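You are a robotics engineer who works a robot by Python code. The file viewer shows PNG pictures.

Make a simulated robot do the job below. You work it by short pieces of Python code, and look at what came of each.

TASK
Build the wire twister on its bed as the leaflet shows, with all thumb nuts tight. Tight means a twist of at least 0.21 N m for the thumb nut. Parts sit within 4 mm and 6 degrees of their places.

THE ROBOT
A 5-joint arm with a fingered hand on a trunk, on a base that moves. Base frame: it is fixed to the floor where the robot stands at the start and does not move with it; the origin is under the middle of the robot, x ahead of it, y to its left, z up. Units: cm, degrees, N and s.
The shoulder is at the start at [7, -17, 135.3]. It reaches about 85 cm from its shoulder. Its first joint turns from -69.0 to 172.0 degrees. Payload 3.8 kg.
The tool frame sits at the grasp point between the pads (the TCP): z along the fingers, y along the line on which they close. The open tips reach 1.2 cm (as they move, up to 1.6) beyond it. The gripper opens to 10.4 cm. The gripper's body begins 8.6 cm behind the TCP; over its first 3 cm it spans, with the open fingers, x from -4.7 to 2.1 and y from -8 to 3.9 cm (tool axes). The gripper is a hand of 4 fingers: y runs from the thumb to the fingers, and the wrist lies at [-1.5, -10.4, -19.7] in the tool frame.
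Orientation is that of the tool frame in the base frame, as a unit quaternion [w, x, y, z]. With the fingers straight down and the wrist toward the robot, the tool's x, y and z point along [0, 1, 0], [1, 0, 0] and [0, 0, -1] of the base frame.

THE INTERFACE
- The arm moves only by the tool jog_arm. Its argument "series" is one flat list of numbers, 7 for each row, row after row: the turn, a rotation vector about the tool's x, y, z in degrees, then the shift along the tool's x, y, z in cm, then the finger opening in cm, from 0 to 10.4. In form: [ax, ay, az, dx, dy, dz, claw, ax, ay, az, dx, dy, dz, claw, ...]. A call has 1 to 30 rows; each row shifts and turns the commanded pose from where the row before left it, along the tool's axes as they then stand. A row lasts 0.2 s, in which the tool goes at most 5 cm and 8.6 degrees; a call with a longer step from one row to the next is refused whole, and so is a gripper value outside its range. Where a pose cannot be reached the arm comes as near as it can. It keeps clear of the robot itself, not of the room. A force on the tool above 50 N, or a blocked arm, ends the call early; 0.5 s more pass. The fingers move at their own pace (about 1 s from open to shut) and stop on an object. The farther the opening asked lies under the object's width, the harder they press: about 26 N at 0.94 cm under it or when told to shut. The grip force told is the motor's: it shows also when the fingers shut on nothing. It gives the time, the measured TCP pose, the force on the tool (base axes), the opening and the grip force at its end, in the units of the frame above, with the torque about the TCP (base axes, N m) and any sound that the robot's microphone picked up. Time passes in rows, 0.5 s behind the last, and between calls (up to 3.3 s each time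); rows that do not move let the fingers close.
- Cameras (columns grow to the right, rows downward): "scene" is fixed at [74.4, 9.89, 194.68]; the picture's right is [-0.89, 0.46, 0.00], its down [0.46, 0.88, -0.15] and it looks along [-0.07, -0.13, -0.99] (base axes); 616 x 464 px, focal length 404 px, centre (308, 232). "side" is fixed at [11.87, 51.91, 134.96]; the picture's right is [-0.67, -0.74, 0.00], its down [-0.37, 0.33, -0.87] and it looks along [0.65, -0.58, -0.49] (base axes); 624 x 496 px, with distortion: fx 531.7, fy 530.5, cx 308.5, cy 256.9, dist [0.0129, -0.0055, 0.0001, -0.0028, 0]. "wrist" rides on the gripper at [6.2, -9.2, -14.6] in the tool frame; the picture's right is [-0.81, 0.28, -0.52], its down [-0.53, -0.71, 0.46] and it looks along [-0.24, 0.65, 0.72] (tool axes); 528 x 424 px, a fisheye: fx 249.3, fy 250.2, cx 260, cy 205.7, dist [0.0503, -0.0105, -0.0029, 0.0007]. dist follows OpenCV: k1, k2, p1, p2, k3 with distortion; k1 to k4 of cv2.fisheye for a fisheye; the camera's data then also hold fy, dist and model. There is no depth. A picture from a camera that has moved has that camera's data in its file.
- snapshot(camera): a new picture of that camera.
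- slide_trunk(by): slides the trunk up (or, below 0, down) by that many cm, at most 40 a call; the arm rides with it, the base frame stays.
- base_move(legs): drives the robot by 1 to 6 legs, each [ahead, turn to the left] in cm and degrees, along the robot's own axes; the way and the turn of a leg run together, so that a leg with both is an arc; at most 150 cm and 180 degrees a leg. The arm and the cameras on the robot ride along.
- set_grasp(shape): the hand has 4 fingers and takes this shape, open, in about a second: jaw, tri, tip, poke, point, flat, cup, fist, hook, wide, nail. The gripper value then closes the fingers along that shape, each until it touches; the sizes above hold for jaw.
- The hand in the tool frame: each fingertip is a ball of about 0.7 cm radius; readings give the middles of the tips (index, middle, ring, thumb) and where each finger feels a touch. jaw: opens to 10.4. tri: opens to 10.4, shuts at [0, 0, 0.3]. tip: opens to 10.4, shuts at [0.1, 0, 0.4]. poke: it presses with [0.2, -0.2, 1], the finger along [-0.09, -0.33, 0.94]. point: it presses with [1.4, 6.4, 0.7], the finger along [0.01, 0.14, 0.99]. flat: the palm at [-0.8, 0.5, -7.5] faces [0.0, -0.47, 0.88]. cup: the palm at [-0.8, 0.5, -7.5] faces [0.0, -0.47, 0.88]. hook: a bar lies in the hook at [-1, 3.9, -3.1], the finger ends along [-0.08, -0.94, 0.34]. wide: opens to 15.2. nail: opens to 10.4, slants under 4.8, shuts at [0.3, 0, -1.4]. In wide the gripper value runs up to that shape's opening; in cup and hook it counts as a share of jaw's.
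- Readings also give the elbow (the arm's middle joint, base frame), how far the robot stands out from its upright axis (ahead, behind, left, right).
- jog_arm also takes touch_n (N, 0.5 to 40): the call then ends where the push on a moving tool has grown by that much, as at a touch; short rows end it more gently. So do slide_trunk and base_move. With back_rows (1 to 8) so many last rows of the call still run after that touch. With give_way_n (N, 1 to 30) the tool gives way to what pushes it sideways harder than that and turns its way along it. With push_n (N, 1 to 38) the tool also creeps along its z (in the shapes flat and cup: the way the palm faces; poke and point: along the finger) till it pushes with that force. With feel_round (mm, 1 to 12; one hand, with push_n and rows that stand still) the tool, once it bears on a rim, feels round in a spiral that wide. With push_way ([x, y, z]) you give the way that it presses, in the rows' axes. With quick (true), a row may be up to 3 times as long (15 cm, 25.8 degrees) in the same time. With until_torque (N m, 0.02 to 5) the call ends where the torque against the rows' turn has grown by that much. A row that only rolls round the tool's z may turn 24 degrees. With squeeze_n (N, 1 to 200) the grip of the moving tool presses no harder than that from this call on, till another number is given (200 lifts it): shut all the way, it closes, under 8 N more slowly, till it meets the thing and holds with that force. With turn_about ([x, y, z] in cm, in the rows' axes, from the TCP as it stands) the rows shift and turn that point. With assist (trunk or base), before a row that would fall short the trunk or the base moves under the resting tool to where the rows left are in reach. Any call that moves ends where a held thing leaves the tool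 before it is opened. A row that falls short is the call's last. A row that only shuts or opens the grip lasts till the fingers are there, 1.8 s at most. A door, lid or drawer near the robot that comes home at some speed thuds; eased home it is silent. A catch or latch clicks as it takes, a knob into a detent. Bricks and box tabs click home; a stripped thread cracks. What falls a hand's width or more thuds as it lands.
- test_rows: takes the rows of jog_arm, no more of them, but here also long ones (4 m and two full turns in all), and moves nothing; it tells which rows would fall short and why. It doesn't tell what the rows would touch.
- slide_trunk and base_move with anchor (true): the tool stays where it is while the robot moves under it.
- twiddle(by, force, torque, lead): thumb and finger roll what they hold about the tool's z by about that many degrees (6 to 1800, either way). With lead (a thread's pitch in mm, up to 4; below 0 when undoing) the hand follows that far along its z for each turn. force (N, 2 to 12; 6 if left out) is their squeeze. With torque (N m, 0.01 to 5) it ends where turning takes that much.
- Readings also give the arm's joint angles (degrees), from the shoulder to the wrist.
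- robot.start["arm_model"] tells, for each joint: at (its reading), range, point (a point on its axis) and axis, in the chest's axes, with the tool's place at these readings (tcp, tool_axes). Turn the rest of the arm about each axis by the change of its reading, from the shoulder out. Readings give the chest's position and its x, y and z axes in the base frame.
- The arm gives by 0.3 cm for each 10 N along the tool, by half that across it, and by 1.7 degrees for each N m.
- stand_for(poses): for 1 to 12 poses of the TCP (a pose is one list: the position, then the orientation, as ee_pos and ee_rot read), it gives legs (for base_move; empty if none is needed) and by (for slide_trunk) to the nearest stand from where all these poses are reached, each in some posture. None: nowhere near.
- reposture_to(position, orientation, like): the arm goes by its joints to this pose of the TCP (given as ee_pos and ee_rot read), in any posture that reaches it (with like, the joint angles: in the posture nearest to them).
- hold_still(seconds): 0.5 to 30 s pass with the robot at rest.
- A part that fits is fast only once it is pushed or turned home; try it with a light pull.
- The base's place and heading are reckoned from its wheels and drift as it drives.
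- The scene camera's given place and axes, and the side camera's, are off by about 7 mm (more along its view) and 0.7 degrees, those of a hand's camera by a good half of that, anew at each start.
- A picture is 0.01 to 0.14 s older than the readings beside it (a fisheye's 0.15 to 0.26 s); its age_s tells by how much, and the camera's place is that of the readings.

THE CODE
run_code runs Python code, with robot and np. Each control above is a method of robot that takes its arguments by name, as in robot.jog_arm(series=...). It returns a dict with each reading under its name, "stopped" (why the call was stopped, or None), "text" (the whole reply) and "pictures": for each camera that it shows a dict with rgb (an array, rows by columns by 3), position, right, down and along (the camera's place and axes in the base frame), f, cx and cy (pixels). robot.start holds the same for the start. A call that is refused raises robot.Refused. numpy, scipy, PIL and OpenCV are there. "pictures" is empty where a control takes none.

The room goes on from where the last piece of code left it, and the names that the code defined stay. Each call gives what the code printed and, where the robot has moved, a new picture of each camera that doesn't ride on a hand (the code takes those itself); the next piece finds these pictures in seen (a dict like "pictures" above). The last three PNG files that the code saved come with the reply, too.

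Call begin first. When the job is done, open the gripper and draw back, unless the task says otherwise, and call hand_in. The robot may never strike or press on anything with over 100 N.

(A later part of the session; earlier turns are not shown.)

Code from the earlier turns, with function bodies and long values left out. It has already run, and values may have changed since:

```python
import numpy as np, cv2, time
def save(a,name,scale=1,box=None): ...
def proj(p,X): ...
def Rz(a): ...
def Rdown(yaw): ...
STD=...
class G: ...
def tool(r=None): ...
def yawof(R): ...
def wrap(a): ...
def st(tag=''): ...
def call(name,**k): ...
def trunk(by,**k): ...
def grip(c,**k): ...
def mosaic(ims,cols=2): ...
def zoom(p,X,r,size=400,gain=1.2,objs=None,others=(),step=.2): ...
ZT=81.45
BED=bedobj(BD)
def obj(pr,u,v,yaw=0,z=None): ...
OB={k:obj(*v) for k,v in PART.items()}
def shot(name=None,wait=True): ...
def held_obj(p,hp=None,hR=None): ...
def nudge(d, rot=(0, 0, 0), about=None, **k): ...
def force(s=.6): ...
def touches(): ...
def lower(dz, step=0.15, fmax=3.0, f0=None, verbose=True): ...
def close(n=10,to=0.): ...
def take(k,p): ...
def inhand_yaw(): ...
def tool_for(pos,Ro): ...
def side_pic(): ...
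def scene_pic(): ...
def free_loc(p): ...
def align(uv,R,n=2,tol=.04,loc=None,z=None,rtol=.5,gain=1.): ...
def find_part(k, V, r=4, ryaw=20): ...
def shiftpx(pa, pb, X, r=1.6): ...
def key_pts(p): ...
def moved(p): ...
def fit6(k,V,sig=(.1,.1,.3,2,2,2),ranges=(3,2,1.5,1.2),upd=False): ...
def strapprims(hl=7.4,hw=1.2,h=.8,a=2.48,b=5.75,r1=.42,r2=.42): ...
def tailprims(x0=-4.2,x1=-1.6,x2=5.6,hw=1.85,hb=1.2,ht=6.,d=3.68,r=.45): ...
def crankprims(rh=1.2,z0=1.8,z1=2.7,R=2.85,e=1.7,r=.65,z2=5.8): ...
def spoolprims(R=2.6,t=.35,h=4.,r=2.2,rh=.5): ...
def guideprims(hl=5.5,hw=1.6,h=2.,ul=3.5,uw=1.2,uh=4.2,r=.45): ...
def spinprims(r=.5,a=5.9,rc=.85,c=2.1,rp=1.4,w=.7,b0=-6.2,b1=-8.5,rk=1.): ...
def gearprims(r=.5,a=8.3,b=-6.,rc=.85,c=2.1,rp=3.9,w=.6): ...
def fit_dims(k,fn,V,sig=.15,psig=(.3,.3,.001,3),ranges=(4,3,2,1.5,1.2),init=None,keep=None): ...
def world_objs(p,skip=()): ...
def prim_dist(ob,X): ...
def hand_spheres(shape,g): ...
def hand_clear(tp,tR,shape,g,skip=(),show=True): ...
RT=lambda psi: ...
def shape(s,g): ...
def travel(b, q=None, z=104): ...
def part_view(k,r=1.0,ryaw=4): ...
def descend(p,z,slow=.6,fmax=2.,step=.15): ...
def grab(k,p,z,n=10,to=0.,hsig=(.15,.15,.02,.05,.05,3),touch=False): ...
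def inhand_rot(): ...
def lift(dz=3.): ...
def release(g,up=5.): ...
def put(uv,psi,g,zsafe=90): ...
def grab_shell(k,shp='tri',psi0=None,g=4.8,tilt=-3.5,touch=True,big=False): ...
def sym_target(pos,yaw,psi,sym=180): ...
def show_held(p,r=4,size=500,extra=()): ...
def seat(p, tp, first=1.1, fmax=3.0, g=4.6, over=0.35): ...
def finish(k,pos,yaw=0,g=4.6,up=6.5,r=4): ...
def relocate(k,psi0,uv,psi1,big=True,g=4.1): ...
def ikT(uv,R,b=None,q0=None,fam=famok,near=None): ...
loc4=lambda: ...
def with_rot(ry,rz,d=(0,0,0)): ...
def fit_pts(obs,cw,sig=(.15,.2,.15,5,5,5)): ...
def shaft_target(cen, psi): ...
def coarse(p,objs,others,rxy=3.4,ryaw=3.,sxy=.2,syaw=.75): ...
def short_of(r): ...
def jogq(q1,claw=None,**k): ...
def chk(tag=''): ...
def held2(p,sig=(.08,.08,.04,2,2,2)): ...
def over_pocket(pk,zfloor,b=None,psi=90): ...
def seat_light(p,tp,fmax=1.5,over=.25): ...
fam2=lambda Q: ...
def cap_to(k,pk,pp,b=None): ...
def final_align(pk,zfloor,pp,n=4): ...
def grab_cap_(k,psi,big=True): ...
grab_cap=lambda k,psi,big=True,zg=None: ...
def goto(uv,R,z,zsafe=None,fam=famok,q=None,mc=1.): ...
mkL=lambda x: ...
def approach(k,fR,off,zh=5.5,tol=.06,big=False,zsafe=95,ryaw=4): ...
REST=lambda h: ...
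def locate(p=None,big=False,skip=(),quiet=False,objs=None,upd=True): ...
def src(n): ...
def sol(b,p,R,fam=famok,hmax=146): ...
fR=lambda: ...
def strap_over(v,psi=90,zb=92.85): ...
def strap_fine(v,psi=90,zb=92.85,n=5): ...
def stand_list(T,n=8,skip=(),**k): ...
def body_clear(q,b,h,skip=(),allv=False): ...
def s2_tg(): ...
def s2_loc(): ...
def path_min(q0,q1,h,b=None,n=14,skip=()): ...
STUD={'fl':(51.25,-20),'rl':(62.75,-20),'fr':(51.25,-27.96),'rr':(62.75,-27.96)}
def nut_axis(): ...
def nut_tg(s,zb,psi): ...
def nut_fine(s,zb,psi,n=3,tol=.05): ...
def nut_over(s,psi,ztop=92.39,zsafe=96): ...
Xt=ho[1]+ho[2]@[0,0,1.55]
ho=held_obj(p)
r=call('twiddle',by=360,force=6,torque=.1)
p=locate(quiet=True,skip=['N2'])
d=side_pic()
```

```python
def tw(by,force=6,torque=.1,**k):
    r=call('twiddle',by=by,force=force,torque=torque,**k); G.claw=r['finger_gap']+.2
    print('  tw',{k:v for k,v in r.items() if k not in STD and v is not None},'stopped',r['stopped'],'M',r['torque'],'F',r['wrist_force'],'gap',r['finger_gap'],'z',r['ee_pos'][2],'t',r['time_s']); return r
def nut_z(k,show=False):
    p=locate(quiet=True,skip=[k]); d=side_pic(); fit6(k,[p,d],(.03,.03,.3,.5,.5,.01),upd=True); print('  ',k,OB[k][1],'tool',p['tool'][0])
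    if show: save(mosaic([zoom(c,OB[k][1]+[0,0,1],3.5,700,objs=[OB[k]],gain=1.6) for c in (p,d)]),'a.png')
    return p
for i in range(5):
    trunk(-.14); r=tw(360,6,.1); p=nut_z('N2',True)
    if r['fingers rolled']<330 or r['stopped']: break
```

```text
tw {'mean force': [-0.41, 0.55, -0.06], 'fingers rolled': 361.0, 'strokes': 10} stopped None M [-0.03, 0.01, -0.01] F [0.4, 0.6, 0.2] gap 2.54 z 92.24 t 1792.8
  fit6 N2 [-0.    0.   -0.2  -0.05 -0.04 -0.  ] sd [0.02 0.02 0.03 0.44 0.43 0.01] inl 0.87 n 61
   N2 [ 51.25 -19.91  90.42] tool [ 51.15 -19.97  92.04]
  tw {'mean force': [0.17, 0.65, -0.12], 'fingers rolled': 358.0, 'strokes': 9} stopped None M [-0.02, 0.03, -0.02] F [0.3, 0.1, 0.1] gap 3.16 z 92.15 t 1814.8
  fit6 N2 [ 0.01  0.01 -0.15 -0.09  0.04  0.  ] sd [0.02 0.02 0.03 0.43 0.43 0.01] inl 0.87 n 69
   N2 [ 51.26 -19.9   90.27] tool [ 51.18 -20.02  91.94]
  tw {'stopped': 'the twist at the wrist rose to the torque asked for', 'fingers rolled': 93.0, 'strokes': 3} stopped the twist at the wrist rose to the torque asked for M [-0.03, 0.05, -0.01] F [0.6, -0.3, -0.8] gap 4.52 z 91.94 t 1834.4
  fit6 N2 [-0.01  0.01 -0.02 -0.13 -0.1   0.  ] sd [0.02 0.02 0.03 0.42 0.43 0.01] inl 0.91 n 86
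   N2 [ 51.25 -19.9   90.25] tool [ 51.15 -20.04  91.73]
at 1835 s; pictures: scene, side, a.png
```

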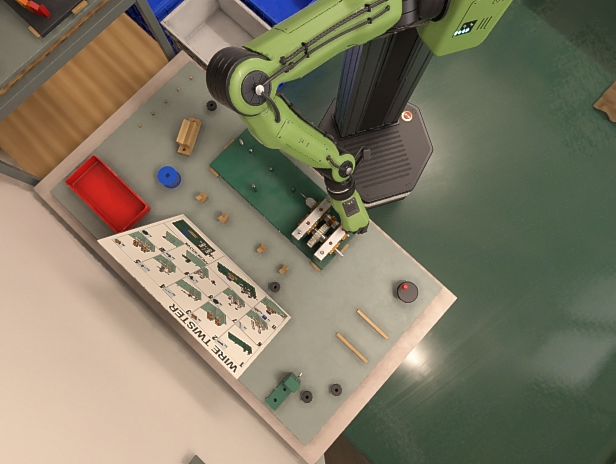

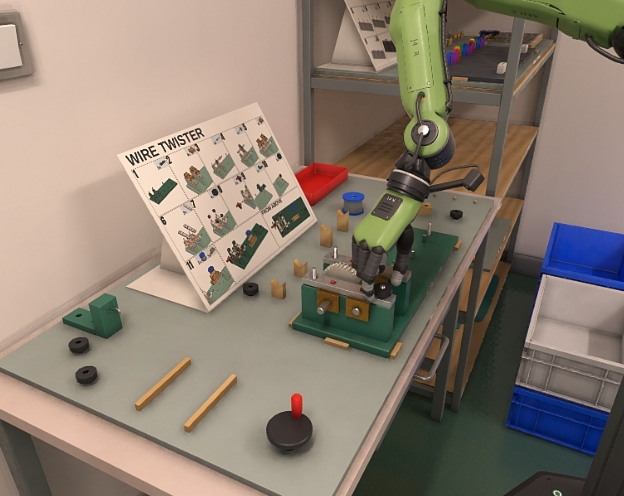

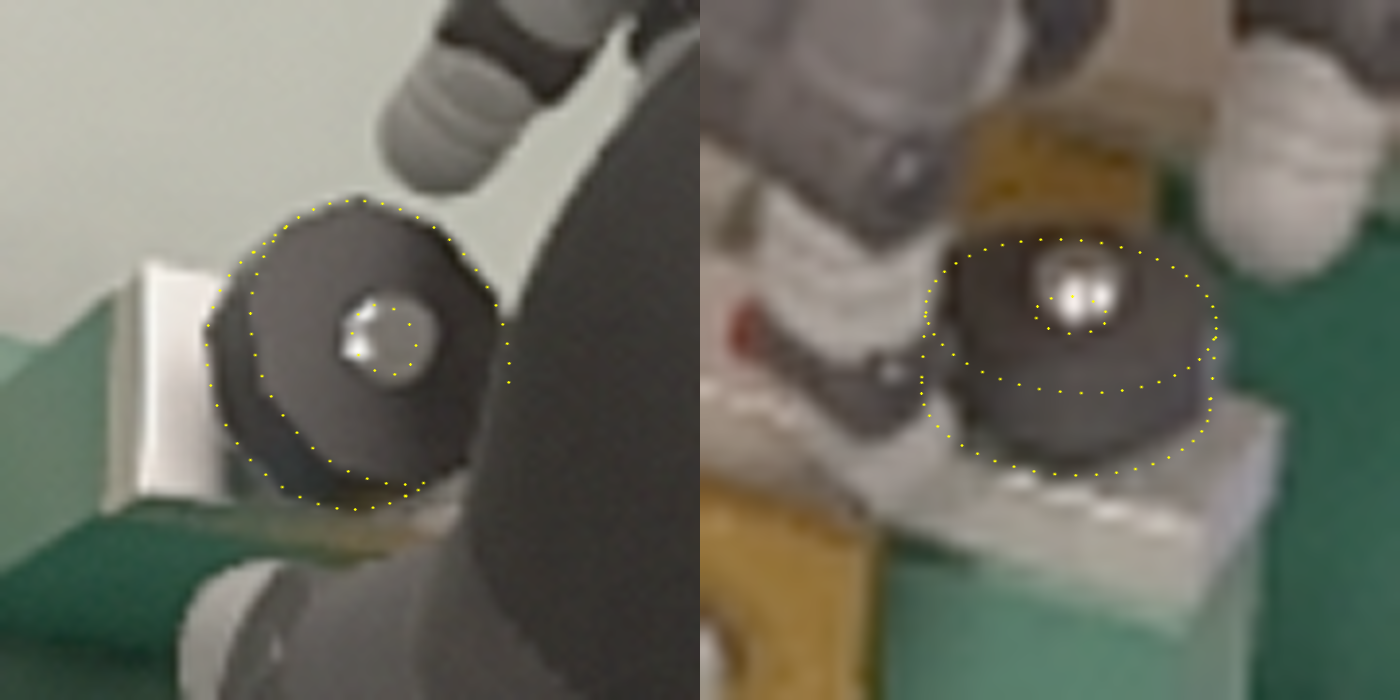

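```python
st(); print(G.log[-1][2][-400:] if G.log[-1][0]=='twiddle' else '')
pa=shot(); r=tw(120,12,.3); st(); p=nut_z('N2')
save(mosaic([zoom(c,OB['N2'][1]+[0,0,1],2.5,700,gain=1.8) for c in (pa,p)]),'a.png')
```

```text
p [ 51.16 -20.17  91.95] yaw 69.8 tilt [-0.2 -0.3] base [  4.7 -38.5  59.3] h 127.8 q [-51 114 129 -32 106] F [-0.2 -0.6  1.2] M [0. 0. 0.] gap 4.52 grip 0.1 {'mean force': [-0.61, 0.23, 0.25]}

  tw {'stopped': 'the twist at the wrist rose to the torque asked for', 'fingers rolled': 58.0, 'strokes': 2} stopped the twist at the wrist rose to the torque asked for M [-0.04, 0.02, -0.04] F [0.3, 0.7, 0.8] gap 4.51 z 91.6 t 1872.8
 p [ 51.26 -19.77  91.6 ] yaw 99.6 tilt [-0.4 -0.1] base [  4.7 -38.5  59.3] h 127.8 q [-50 113 118  -2  81] F [0.5 0.6 0.8] M [-0.03  0.03 -0.04] gap 4.51 grip 0.0 {'stopped': 'the twist at the wrist rose to the torque asked for', 'fingers rolled': 58.0, 'strokes': 2}
  fit6 N2 [-0.    0.01 -0.01 -0.09 -0.05  0.  ] sd [0.01 0.02 0.03 0.43 0.45 0.01] inl 0.84 n 66
   N2 [ 51.25 -19.89  90.24] tool [ 51.21 -19.9   91.42]
at 1873 s; pictures: scene, side, a.png
```

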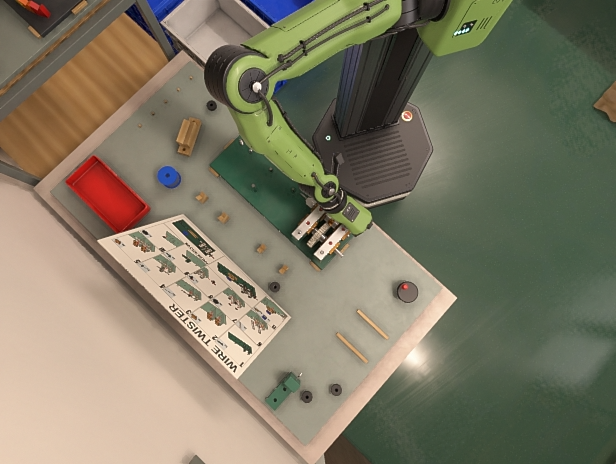

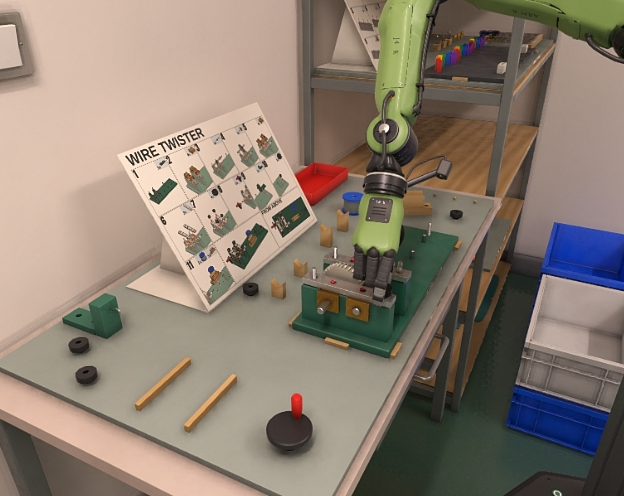

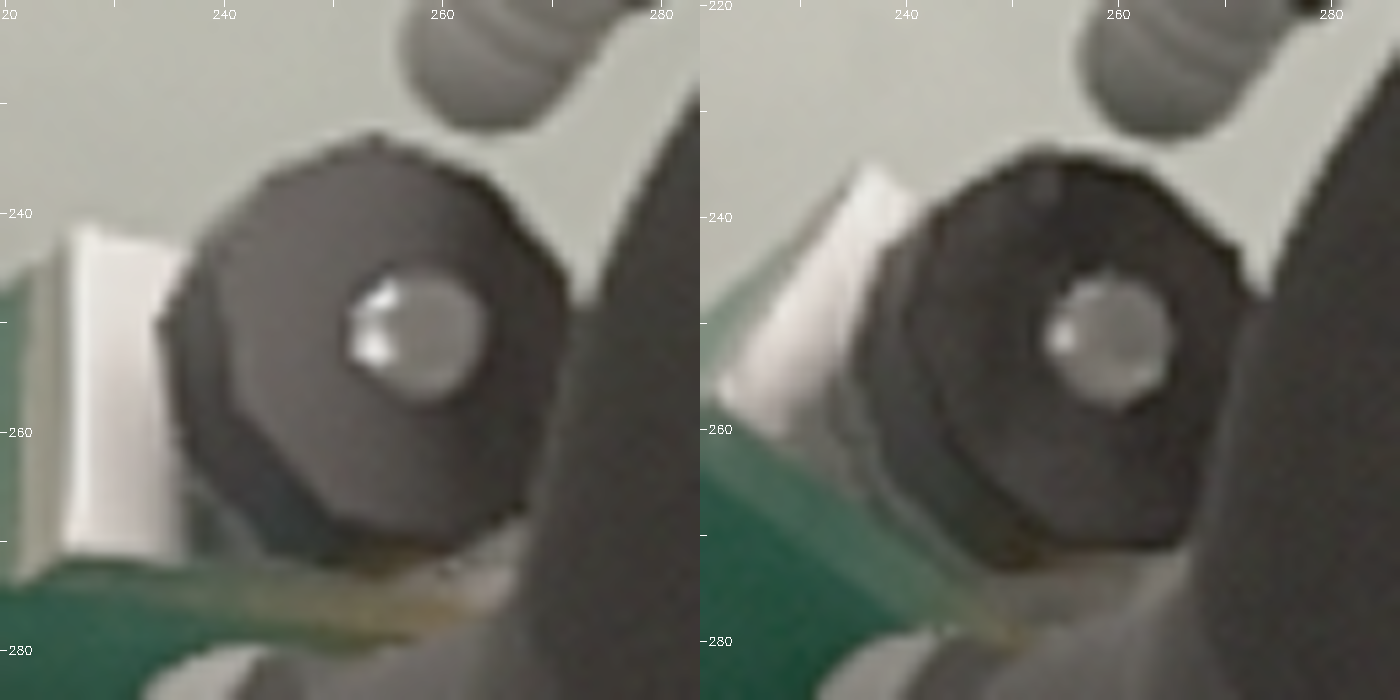

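```python
def wrench(n=5):
    M=[];F=[]
    for i in range(n):
        r=call('hold_still',seconds=.5); M.append(r['torque']); F.append(r['mean force'])
    Z=Rz(G.TO[0]); return Z@np.mean(F,0),Z@np.mean(M,0)
def torque_test(k,goal=.27,step=2.5,nmax=10,sq=30):
    s=OB[k][1]; R=Rdown(yawof(tool()[1])); p=align(s[:2],R,3,tol=.06,z=s[2]+1.42,loc=lambda:locate(quiet=True,skip=[k]))
    F0,M0=wrench(); close(sq); F,M=wrench(3); print('  gripped F',(F-F0).round(1),'M',(M-M0).round(3)); y0=yawof(tool()[1]); best=0
    for i in range(nmax):
        nudge([0,0,0],(0,0,-step)); F,M=wrench(4); best=max(best,(M-M0)[2]); print('  turned %.1f'%wrap(y0-yawof(tool()[1])),'Mz %.3f'%(M-M0)[2],'F',(F-F0).round(1),'gap',G.r['finger_gap'],'grip',G.r['grip_force'],G.r.get('sound'),np.array(G.r['fingertips'])[[0,3],0])
        if (M-M0)[2]>goal or np.abs(F-F0).max()>12: break
    return best
b_=torque_test('N2'); print(touches()); save(mosaic([zoom(c,OB['N2'][1]+[0,0,1],3,700,gain=1.8) for c in (shot(),side_pic())]),'a.png')
```

```text
align (0.04 0.02) rot [ 0.07 -0.38 -0.04] z 91.42 inl 0.82
  closed gap 2.09 grip 26.2 F [0.9 0.4 0. ] {'touch': [[0.07, 1.36, 0.36], None, None, [0.02, -1.44, 0.2]]} [[0.0, 1.77, 0.38], [-0.85, -0.3, -5.9], [-2.47, -0.56, -6.47], [0.26, -1.87, 0.27]]
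  gripped F [ 0.5  0.2 -0. ] M [ 0.01  0.04 -0.14]
  turned 2.3 Mz -0.122 F [-2.   1.3  0.1] gap 2.07 grip 25.9 None [ 0.   -0.01]
  turned 4.6 Mz -0.104 F [-2.8  2.6  0.2] gap 2.07 grip 26.2 None [ 0.  -0.1]
  turned 7.1 Mz -0.029 F [-0.4  0.9  0. ] gap 2.11 grip 26.1 None [ 0.   -0.16]
  turned 9.6 Mz 0.076 F [-0.7  2.4  0. ] gap 2.11 grip 25.9 None [ 0.   -0.16]
  turned 11.8 Mz 0.153 F [-0.9  1.  -0. ] gap 2.11 grip 25.9 None [ 0.02 -0.16]
  turned 14.3 Mz 0.136 F [ 2.4  1.1 -0. ] gap 2.11 grip 25.7 None [ 0.13 -0.16]
  turned 16.6 Mz 0.199 F [0.7 0.5 0.1] gap 2.1 grip 26.2 None [0.13 0.12]
  turned 19.1 Mz 0.264 F [ 0.6 -1.2 -0.1] gap 2.01 grip 26.0 None [ 0.07 -0.08]
  turned 21.4 Mz 0.279 F [0.9 1.2 0. ] gap 2.01 grip 26.4 None [0.07 0.1 ]
{'touch': [[-0.01, 1.26, 0.39], None, None, [0.05, -1.37, 0.25]]}
at 1909 s; pictures: scene, side, a.png
```

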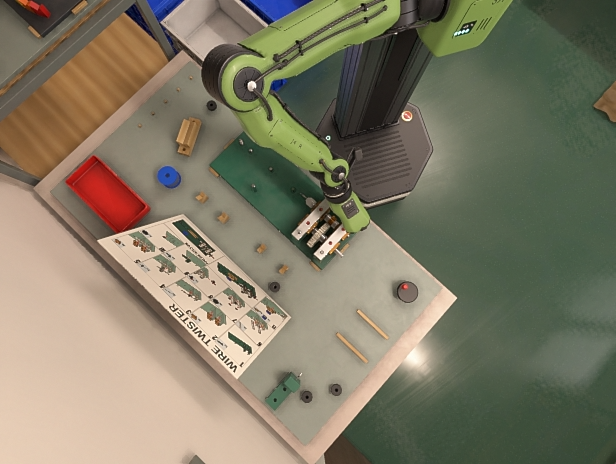

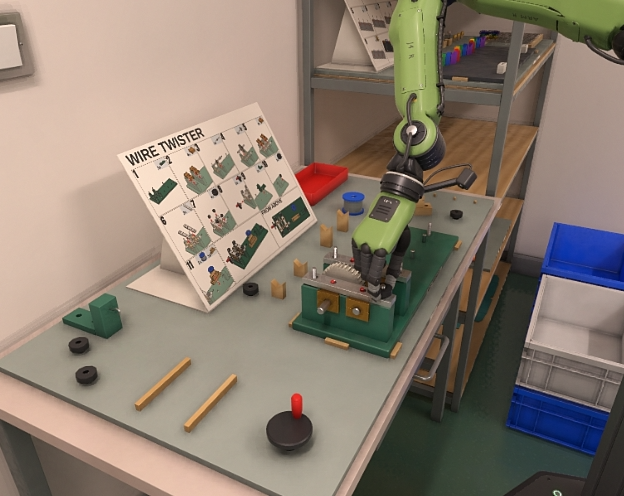

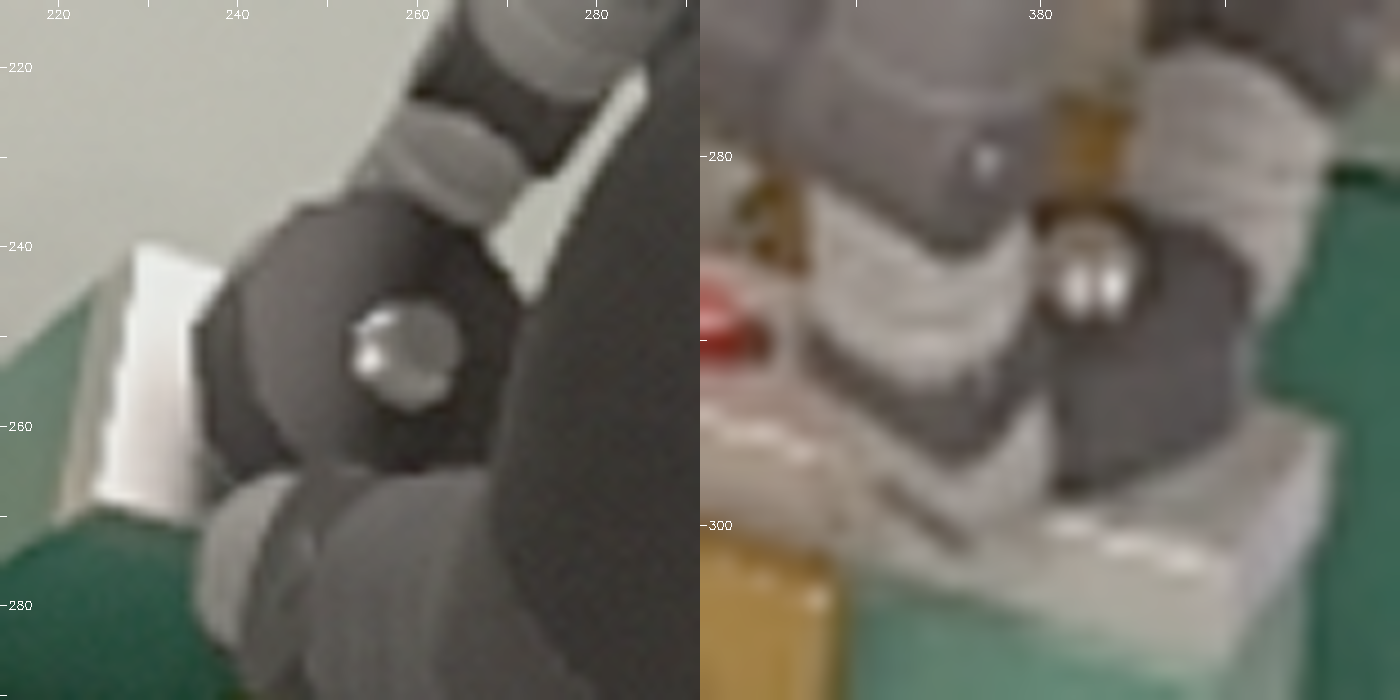

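```python
pa=shot()
for i in range(2):
    nudge([0,0,0],(0,0,-2)); F,M=wrench(5); print(F.round(1),M.round(3),G.r.get('sound'))
    if M[2]>.31: break
pb=shot(); grip(3.8); F0,M0=wrench(5); print(F0,M0.round(3)); pc=shot(); trunk(1); trunk(5); p=nut_z('N2')
save(mosaic([zoom(c,OB['N2'][1]+[0,0,1],2.5,500,gain=1.8) for c in (pa,pb,pc,p)]),'a.png')
```

```text
[ 0.2 -0.9  0. ] [ 0.03 -0.01  0.35] None
[-0.05 -0.07  0.14] [-0.01  0.01 -0.01]
  fit6 N2 [ 0.01 -0.01 -0.    0.05  0.06 -0.  ] sd [0.02 0.02 0.03 0.44 0.45 0.01] inl 0.87 n 72
   N2 [ 51.27 -19.9   90.24] tool [ 51.23 -19.84  97.43]
at 1922 s; pictures: scene, side, a.png
```

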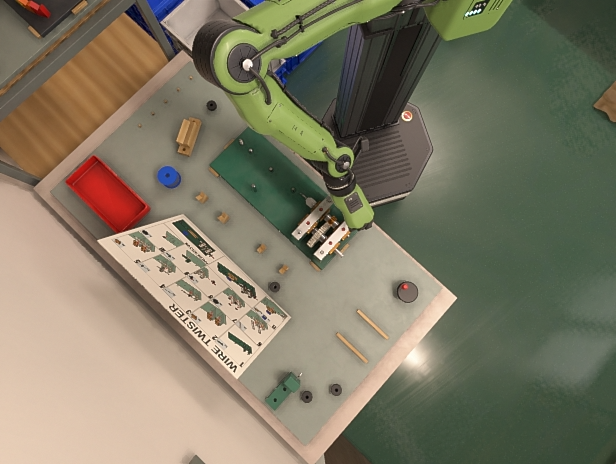

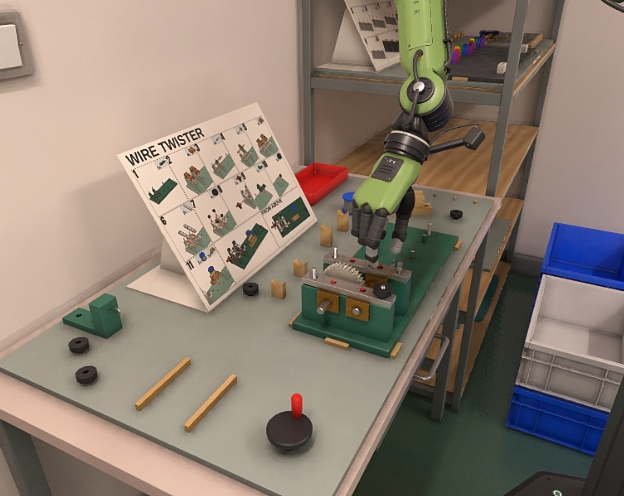

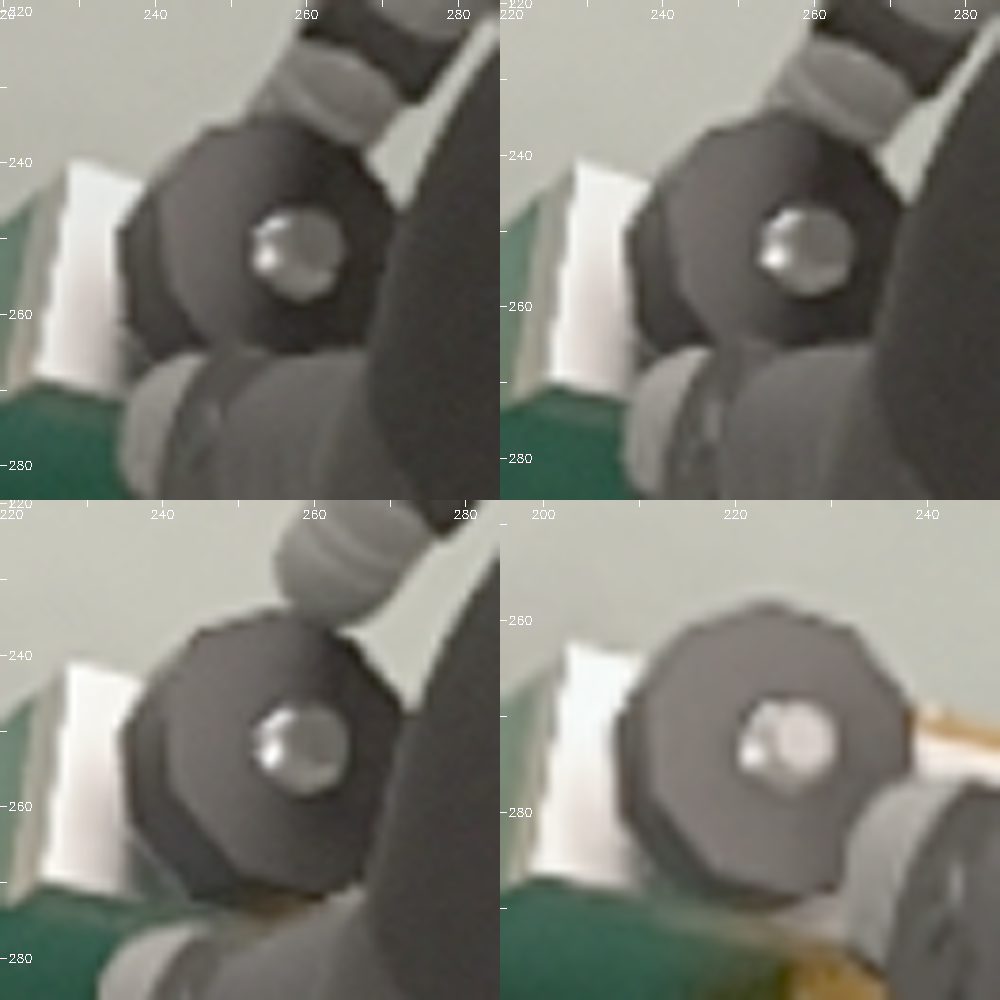

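```python
def get_nut(k,psi,big=True,g=4.0,mc=.4):
    shape('tip',g); p,(tp,R)=approach(k,lambda:Rdown(psi),(0,-.03,1.4),zh=5.,big=big,ryaw=0,zsafe=96)
    if hand_clear(tp,R,'tip',g,[k])<mc: raise RuntimeError('no room')
    G.f0=np.zeros(3); p1=grab(k,p,ZT+1.42,8,hsig=(.15,.15,.02,.05,.05,.01)); lift(3); p=locate(quiet=True); held2(p,(.08,.08,.05,4,4,.01)); print(G.hp,inhand_rot()); return p
def nut_on(k,s,psi,ztop=92.39,zs=90.24,zsafe=96):
    p=nut_over(s,psi,ztop,zsafe); G.f0=force(1.5); z0=held_obj(p)[1][2]; d,f=lower(z0-zs-.3,.12,1.5,f0=G.f0); p=locate(quiet=True); held2(p,(.06,.06,.06,4,4,.01)); ho=held_obj(p)
    print('  nut at',ho[1],'above seat %.2f'%(ho[1][2]-zs),np.degrees(ho[2][:2,2]),touches()); show_held(p,3.5,600); return p
STUD['fl']=(51.25,-19.93)
p=get_nut('N1',72)
p=nut_on('N1',STUD['rr'],68)
```

```text
fell short (2.6, 0.0, "row 3 (row 3: the arm can't take that pose from this posture; short by 2.6 cm and 0.0 degrees)")
  fell short (2.5, 0.0, "row 8 (row 8: the arm can't take that pose from this posture; short by 2.5 cm and 0.0 degrees)")
  loc d [-0.25  0.2   0.21 -0.13 -0.09 -0.04] sd [0.01 0.01 0.02] inl 0.84 n 817
  align (0.07 -0.50) (0.02 -0.08) rot [-0.15  0.46  0.22] z 96.18 inl 0.87
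  found N1 [ 77.47 -23.24  81.45] yaw -0.0 inl 0.98 n 69
  align (0.02 -0.02) (0.01 -0.00) rot [-0.02 -0.23  0.06] z 87.78 inl 0.83
  clear [('leaf', 1.28), ('r1', 1.83), ('leafstand', 2.98)]
  lower 0.15:-0.3 0.30:0.1 0.45:-0.1 0.60:-0.1 f [-0.1  0.  -0.1] z 82.78
  closed gap 2.52 grip 8.1 F [-0.   0.1  0.1] {'touch': [[0.12, 1.25, 0.35], None, None, [0.0, -1.52, 0.26]]} [[0.0, 1.8, 0.41], [-0.77, -0.12, -5.86], [-2.59, -0.51, -6.61], [0.05, -1.95, 0.27]]
  held d [-0.01 -0.09  0.    0.   -0.    0.  ] sd [0.01 0.02 0.02 0.05 0.05 0.01] inl 0.85 n 41
  in hand [ 0.01 -0.07  1.44] [ 0.  -0.3 18.1]
  lifted, load [ 0.2 -0.  -0. ] gap 2.33 {'touch': [[0.12, 1.28, 0.41], None, None, [0.16, -1.49, 0.29]]}
  held d [-0.   -0.04  0.01  0.86 -1.64  0.  ] sd [0.03 0.04 0.04 1.4  1.27 0.01] inl 0.73 n 44
[ 0.   -0.11  1.45] [-1.3 -1.6 18.1]
(2.83063554886606, 'bed')
  loc d [ 0.07  0.04 -0.07  0.03  0.01 -0.15] sd [0.01 0.01 0.02] inl 0.82 n 802
  align (-0.10 -0.12) (-0.01 0.01) rot [ 0.26 -0.14  0.04] z 96.30 inl 0.82
  held d [-0.01 -0.01  0.    0.5   1.15  0.  ] sd [0.03 0.03 0.03 1.09 0.97 0.01] inl 0.76 n 47
  nut off [ 0.02 -0.  ] z 92.93 tilt [-0.1  1.7] hp [-0.01 -0.12  1.46] 2.46
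  lower 1.32:-0.3 1.44:0.3 1.56:0.0 1.68:0.3 1.80:-0.2 1.92:1.1 2.04:3.8 f [ 0.8 -1.7  3.8] z 92.38
  held d [-0.04 -0.01 -0.01 -0.47 -0.01 -0.  ] sd [0.03 0.04 0.04 1.36 1.22 0.01] inl 0.75 n 41
  nut at [ 62.83 -27.96  90.87] above seat 0.63 [-0.34  1.26] {'touch': [[0.09, 1.18, 0.4], None, None, [0.02, -1.45, 0.31]]}
at 1985 s; pictures: scene, side, a.png
```

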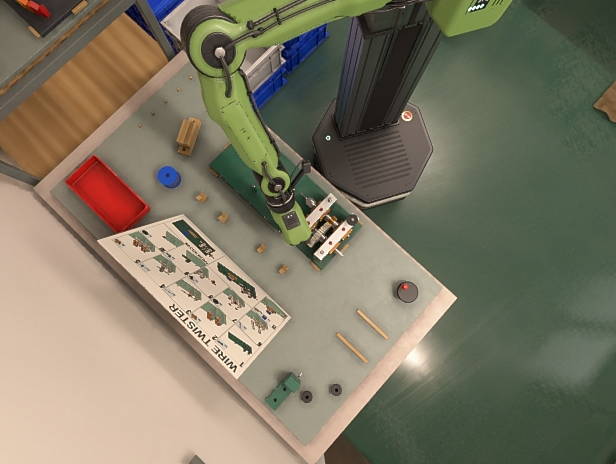

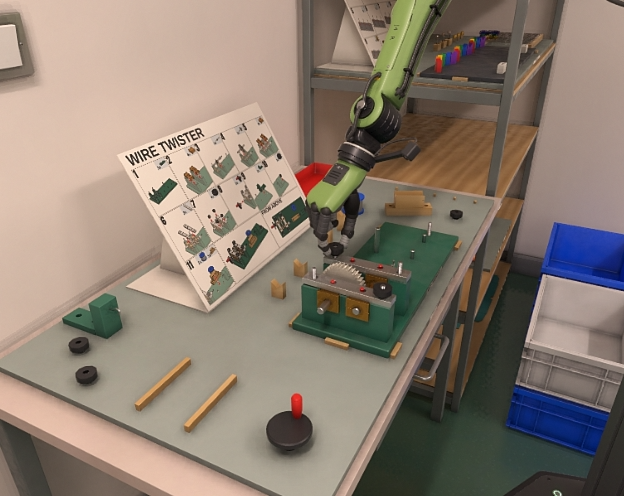

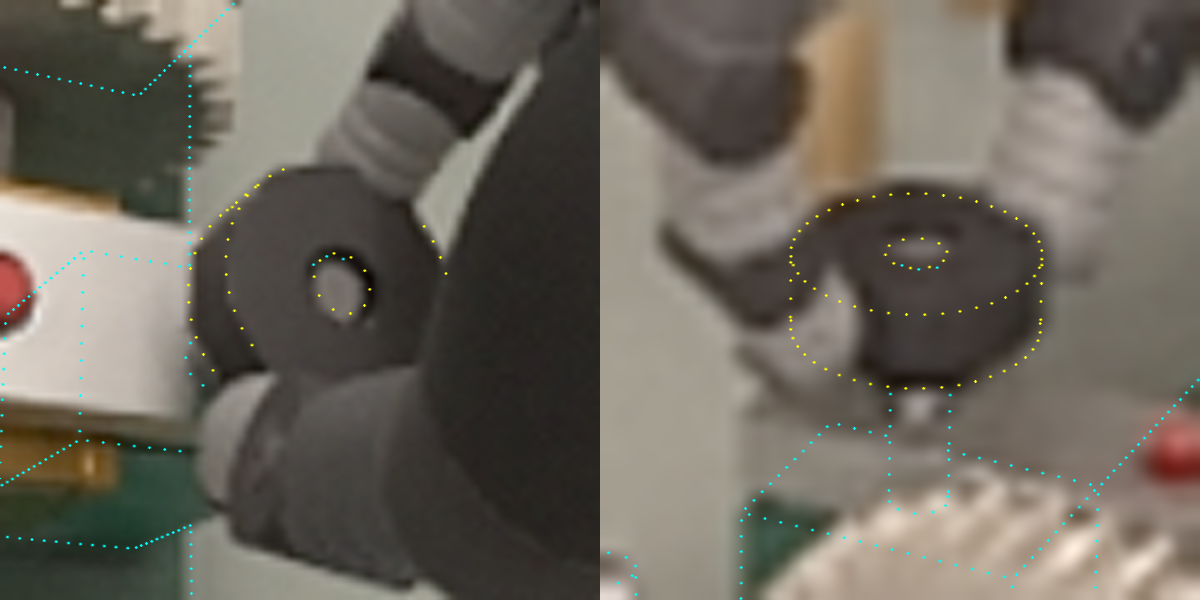

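```python
def twf(by,force=6):
    r=call('twiddle',by=by,force=force); G.claw=r['finger_gap']+.2
    print('  tw',{k:v for k,v in r.items() if k not in STD and k!='mean force' and v is not None},'M',r['torque'],'F',r['wrist_force'],'gap',r['finger_gap'],'yaw %.0f'%yawof(tool()[1]),'t',r['time_s']); return r
def run_down(k,p,zs=90.24,nmax=6):
    if G.held: OB[k]=obj(OB[k][0],*held_obj(p)[1][:2],0,held_obj(p)[1][2]); G.held=None
    for i in range(nmax):
        r=twf(360,6); p=nut_z(k,True)
        if r['fingers rolled']<330 or r['stopped']: break
        dz=max(OB[k][1][2]-.08,zs)+1.42-p['tool'][0][2]
        if dz<-.04: trunk(max(dz,-.25))
    return p
p=run_down('N1',p)
```

```text
tw {'fingers rolled': 361.0, 'strokes': 10} M [-0.01, -0.01, -0.01] F [-0.1, 0.1, 0.8] gap 2.7 yaw 68 t 2005.3
  fit6 N1 [-0.01  0.01 -0.17 -0.06 -0.09 -0.  ] sd [0.02 0.02 0.04 0.45 0.43 0.01] inl 0.92 n 52
   N1 [ 62.82 -27.95  90.7 ] tool [ 62.8  -27.83  92.24]
  tw {'fingers rolled': 362.0, 'strokes': 10} M [-0.01, 0.0, 0.0] F [0.5, 0.9, 0.0] gap 2.54 yaw 68 t 2029.2
  fit6 N1 [ 0.   -0.01 -0.17  0.03 -0.03  0.  ] sd [0.02 0.02 0.04 0.44 0.43 0.01] inl 0.90 n 57
   N1 [ 62.82 -27.96  90.53] tool [ 62.79 -27.89  92.07]
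  tw {'fingers rolled': 359.0, 'strokes': 10} M [0.0, 0.01, 0.01] F [0.1, 0.6, 0.1] gap 2.98 yaw 68 t 2053.2
  fit6 N1 [-0.01  0.01 -0.17 -0.05 -0.07 -0.  ] sd [0.02 0.02 0.04 0.44 0.43 0.01] inl 0.87 n 56
   N1 [ 62.81 -27.95  90.35] tool [ 62.81 -27.92  91.87]
  tw {'stopped': 'it turns too hard, or the strokes slip, at about 0.22 N m', 'fingers rolled': 105.0, 'strokes': 3} M [-0.01, -0.02, 0.01] F [0.3, -0.1, -0.1] gap 3.01 yaw 68 t 2063.7
  fit6 N1 [ 0.02 -0.02 -0.04  0.05  0.07  0.  ] sd [0.02 0.02 0.04 0.44 0.43 0.01] inl 0.85 n 52
   N1 [ 62.83 -27.97  90.31] tool [ 62.78 -27.94  91.72]
at 2064 s; pictures: scene, side, a.png
```

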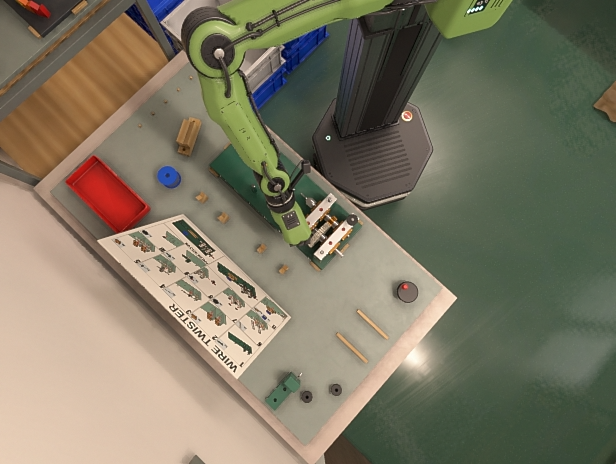

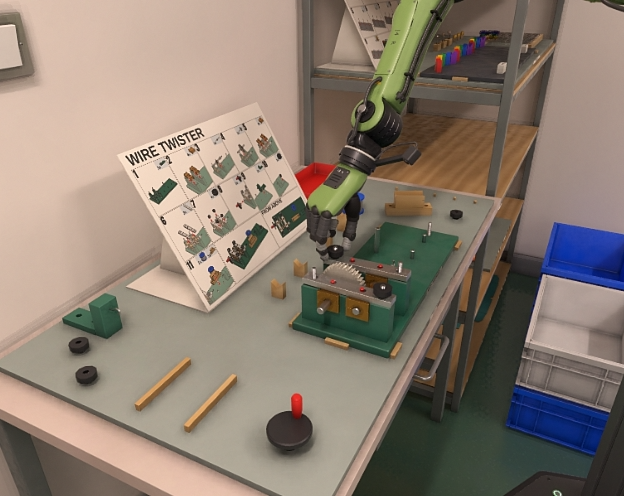

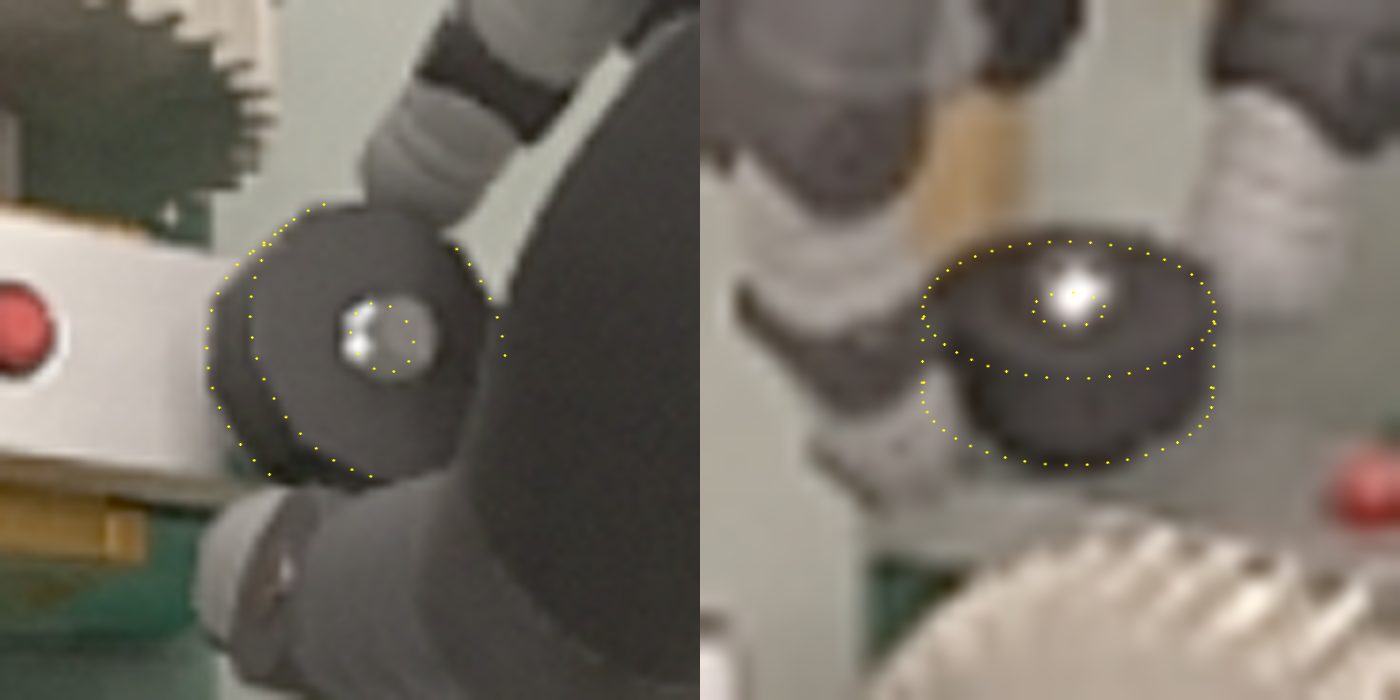

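```python
def tighten(k,psi=None,goal=.31,nmax=14,sq=30,g=3.5,minpsi=None):
    grip(g); s=OB[k][1]; loc=lambda:locate(quiet=True,skip=[k])
    if psi is not None:
        a=wrap(psi-yawof(tool()[1])); n=int(abs(a)/6)+1
        for i in range(n): nudge([0,0,0],(0,0,a/n))
    R=Rdown(yawof(tool()[1])); p=align(s[:2],R,3,tol=.06,z=s[2]+1.42,loc=loc); print('  free',touches().get('touch'))
    F0,M0=wrench(6); close(sq); F,M=wrench(3); y0=yawof(tool()[1]); m=(M-M0)[2]; log=['0:%.2f'%m]; ok=False
    for i in range(nmax):
        nudge([0,0,0],(0,0,-(3.5 if m<.12 else 2.5 if m<.24 else 1.6))); F,M=wrench(5); m=(M-M0)[2]; log.append('%.0f:%.2f'%(wrap(y0-yawof(tool()[1])),m)+(' SOUND %s'%G.r['sound'] if G.r.get('sound') else ''))
        if m>goal: ok=True; break
        if np.abs(F-F0).max()>12 or (minpsi is not None and yawof(tool()[1])<minpsi): break
    print('  turn:Mz',' '.join(log),'F',(F-F0).round(1),touches(),'gap',G.r['finger_gap']); grip(g); F,M=wrench(4); print('  open M',(M-M0).round(3),touches()); return ok
ok=tighten('N1',76,minpsi=35); print(ok); p=nut_z('N1',True)
```

```text
align (0.04 0.11) (-0.05 -0.13) (-0.00 -0.02) rot [-0.19 -0.02  0.05] z 91.66 inl 0.71
  free None
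  closed gap 1.87 grip 26.2 F [ 2.9 -0.1 -0. ] {'touch': [[0.11, 1.37, 0.44], None, None, [0.15, -1.45, 0.31]]} [[0.02, 1.73, 0.39], [-0.86, -0.38, -5.76], [-2.47, -0.47, -6.61], [0.0, -1.94, 0.28]]
  turn:Mz 0:-0.00 3:0.10 7:0.17 9:0.11 13:0.02 16:0.06 19:0.13 22:0.22 24:0.22 27:0.23 29:0.27 31:0.30 33:0.16 35:0.17 38:0.19 F [-0.1 -0.8  0.1] {'touch': [[0.05, 1.3, 0.52], None, None, [0.16, -1.53, 0.26]]} gap 1.77
  open M [-0.01  0.   -0.01] {}
False
  fit6 N1 [ 0.    0.02  0.07 -0.1  -0.07 -0.  ] sd [0.02 0.02 0.04 0.45 0.43 0.01] inl 0.88 n 59
   N1 [ 62.83 -27.95  90.38] tool [ 62.84 -27.86  91.8 ]
at 2133 s; pictures: scene, side, a.png
```

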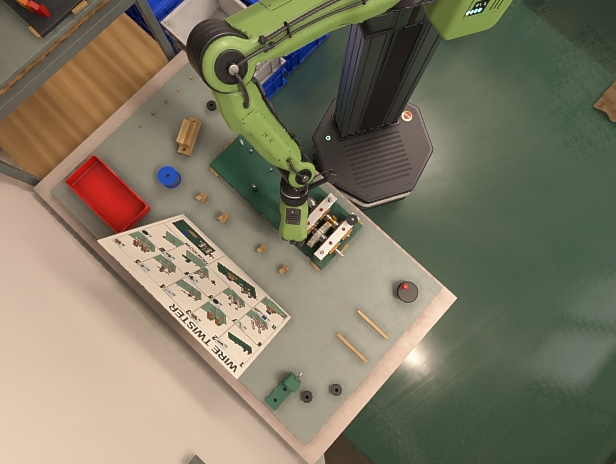

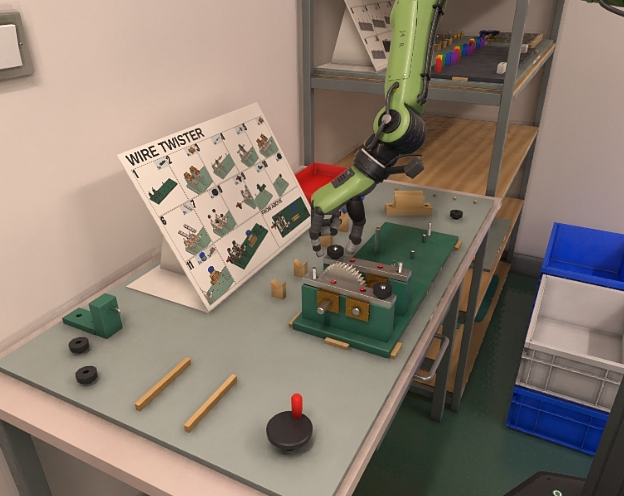

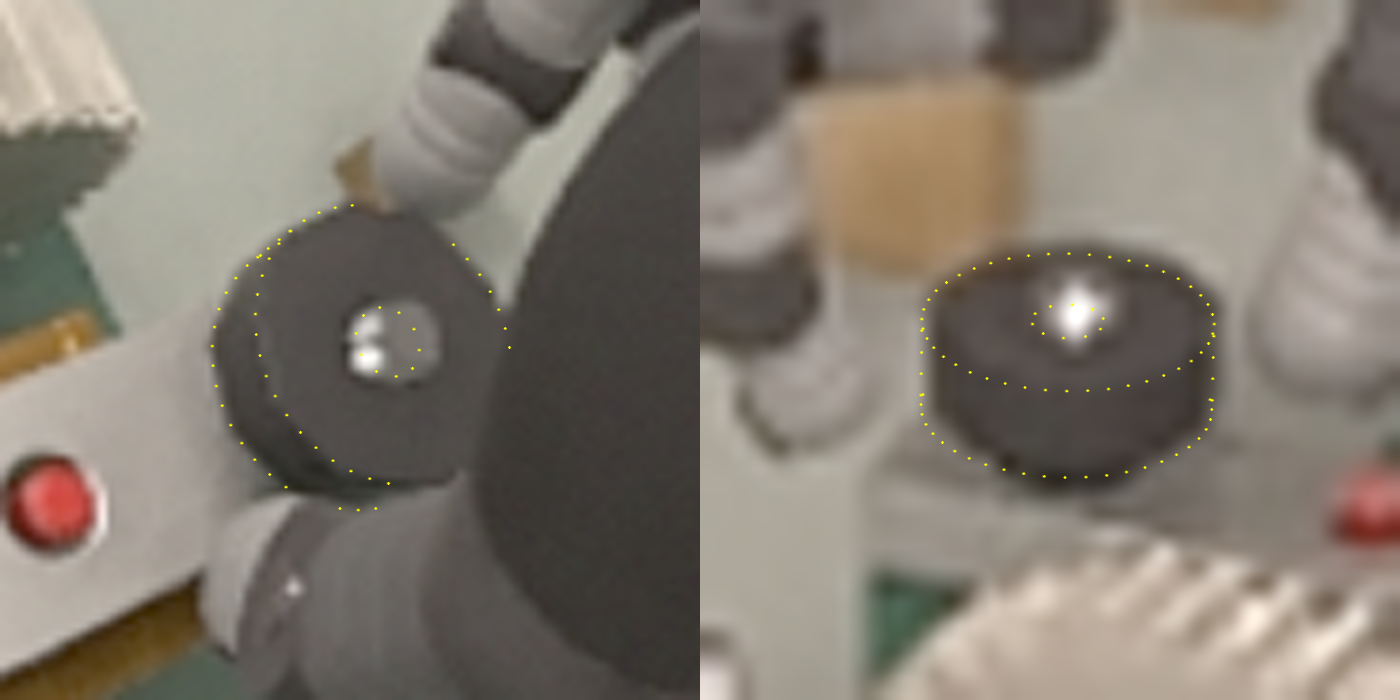

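```python
import re
print([(i,n,[l for l in t.split('\n') if 'sound' in l.lower() or 'crack' in l.lower() or 'click' in l.lower() or 'thud' in l.lower()]) for i,(n,k,t) in enumerate(G.log) if re.search('sound|crack|click|thud|heard|micro',t)])
def fld(t,k): 
    m=re.search('^'+k+': (.*)$',t,re.M); return eval(m.group(1)) if m else None
for n,k,t in G.log[-125:]:
    print(n[:5],fld(t,'time_s'),fld(t,'torque')[2],fld(t,'finger_gap'),end=' | ' if n=='hold_still' else '\n')
```

```text
[]
slide 2065.9 0.05 3.15
jog_a 2066.8 0.01 3.15
slide 2067.3 -0.01 3.15
hold_ 2067.8 0.03 3.15 | jog_a 2068.3 -0.01 3.15
slide 2068.8 -0.01 3.15
hold_ 2069.3 -0.03 3.15 | slide 2069.8 -0.03 3.15
jog_a 2070.3 -0.02 3.15
hold_ 2070.8 -0.02 3.15 | hold_ 2071.3 -0.03 3.15 | hold_ 2071.8 0.0 3.15 | hold_ 2072.3 -0.01 3.15 | hold_ 2072.9 0.01 3.15 | hold_ 2073.4 0.03 3.15 | hold_ 2073.9 0.0 3.15 | jog_a 2075.0 0.0 1.89
hold_ 2076.0 -0.02 1.87 | hold_ 2076.5 -0.01 1.87 | hold_ 2077.0 -0.01 1.87 | hold_ 2077.5 0.01 1.87 | slide 2078.3 -0.03 1.84
jog_a 2078.8 0.07 1.84
hold_ 2079.3 0.09 1.82 | hold_ 2079.8 0.11 1.81 | hold_ 2080.3 0.05 1.81 | hold_ 2080.8 0.09 1.81 | hold_ 2081.4 0.14 1.83 | slide 2081.8 0.11 1.83
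jog_a 2082.8 0.18 1.84
hold_ 2083.3 0.15 1.83 | hold_ 2083.8 0.15 1.83 | hold_ 2084.3 0.16 1.84 | hold_ 2084.8 0.2 1.77 | hold_ 2085.3 0.17 1.77 | slide 2085.8 0.2 1.76
jog_a 2086.3 0.15 1.76
hold_ 2086.8 0.19 1.77 | hold_ 2087.3 0.13 1.81 | hold_ 2087.8 0.12 1.81 | hold_ 2088.3 0.06 1.81 | hold_ 2088.9 0.04 1.81 | slide 2089.3 0.05 1.81
jog_a 2089.9 0.04 1.81
hold_ 2090.4 0.03 1.81 | hold_ 2090.9 0.05 1.81 | hold_ 2091.4 0.05 1.81 | hold_ 2091.9 -0.02 1.81 | hold_ 2092.5 -0.03 1.81 | jog_a 2093.2 -0.02 1.79
slide 2094.0 0.01 1.94
hold_ 2094.5 0.04 1.86 | hold_ 2095.0 0.06 1.78 | hold_ 2095.5 0.06 1.78 | hold_ 2096.0 0.07 1.78 | hold_ 2096.5 0.07 1.78 | jog_a 2097.4 0.12 1.78
slide 2098.0 0.11 1.78
hold_ 2098.5 0.14 1.78 | hold_ 2099.0 0.12 1.78 | hold_ 2099.6 0.1 1.78 | hold_ 2100.1 0.14 1.81 | hold_ 2100.6 0.14 1.81 | jog_a 2101.0 0.25 1.81
slide 2101.5 0.2 1.81
hold_ 2102.0 0.19 1.81 | hold_ 2102.5 0.2 1.81 | hold_ 2103.1 0.23 1.81 | hold_ 2103.6 0.21 1.81 | hold_ 2104.1 0.26 1.81 | jog_a 2104.5 0.25 1.79
slide 2104.9 0.26 1.78
hold_ 2105.4 0.26 1.78 | hold_ 2105.9 0.25 1.74 | hold_ 2106.4 0.21 1.75 | hold_ 2107.0 0.2 1.75 | hold_ 2107.5 0.19 1.75 | jog_a 2108.0 0.24 1.75
slide 2108.4 0.25 1.75
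hold_ 2108.9 0.24 1.75 | hold_ 2109.4 0.22 1.75 | hold_ 2109.9 0.22 1.75 | hold_ 2110.5 0.2 1.75 | hold_ 2111.0 0.26 1.75 | jog_a 2111.5 0.27 1.75
slide 2111.9 0.28 1.75
hold_ 2112.4 0.28 1.75 | hold_ 2112.9 0.3 1.75 | hold_ 2113.4 0.29 1.75 | hold_ 2114.0 0.25 1.75 | hold_ 2114.5 0.25 1.75 | jog_a 2114.9 0.31 1.73
slide 2115.5 0.28 1.77
hold_ 2116.0 0.31 1.75 | hold_ 2116.5 0.31 1.75 | hold_ 2117.0 0.31 1.75 | hold_ 2117.6 0.29 1.75 | hold_ 2118.1 0.3 1.75 | jog_a 2118.6 0.28 1.79
slide 2119.1 0.17 1.75
hold_ 2119.6 0.18 1.75 | hold_ 2120.1 0.16 1.77 | hold_ 2120.7 0.17 1.78 | hold_ 2121.2 0.17 1.78 | hold_ 2121.7 0.11 1.78 | jog_a 2122.1 0.15 1.78
slide 2122.8 0.18 1.78
hold_ 2123.3 0.19 1.78 | hold_ 2123.8 0.18 1.78 | hold_ 2124.3 0.14 1.78 | hold_ 2124.8 0.17 1.78 | hold_ 2125.3 0.17 1.78 | jog_a 2126.0 0.18 1.77
slide 2126.4 0.18 1.78
hold_ 2126.9 0.19 1.78 | hold_ 2127.4 0.19 1.78 | hold_ 2127.9 0.17 1.78 | hold_ 2128.4 0.22 1.77 | hold_ 2129.0 0.2 1.77 | jog_a 2130.4 0.01 3.49
hold_ 2130.9 0.0 3.49 | hold_ 2131.4 -0.01 3.49 | hold_ 2131.9 -0.03 3.49 | hold_ 2132.4 0.01 3.49 | hold_ 2133.0 0.0 3.49 |
at 2133 s; pictures: none, as the robot has not moved
```

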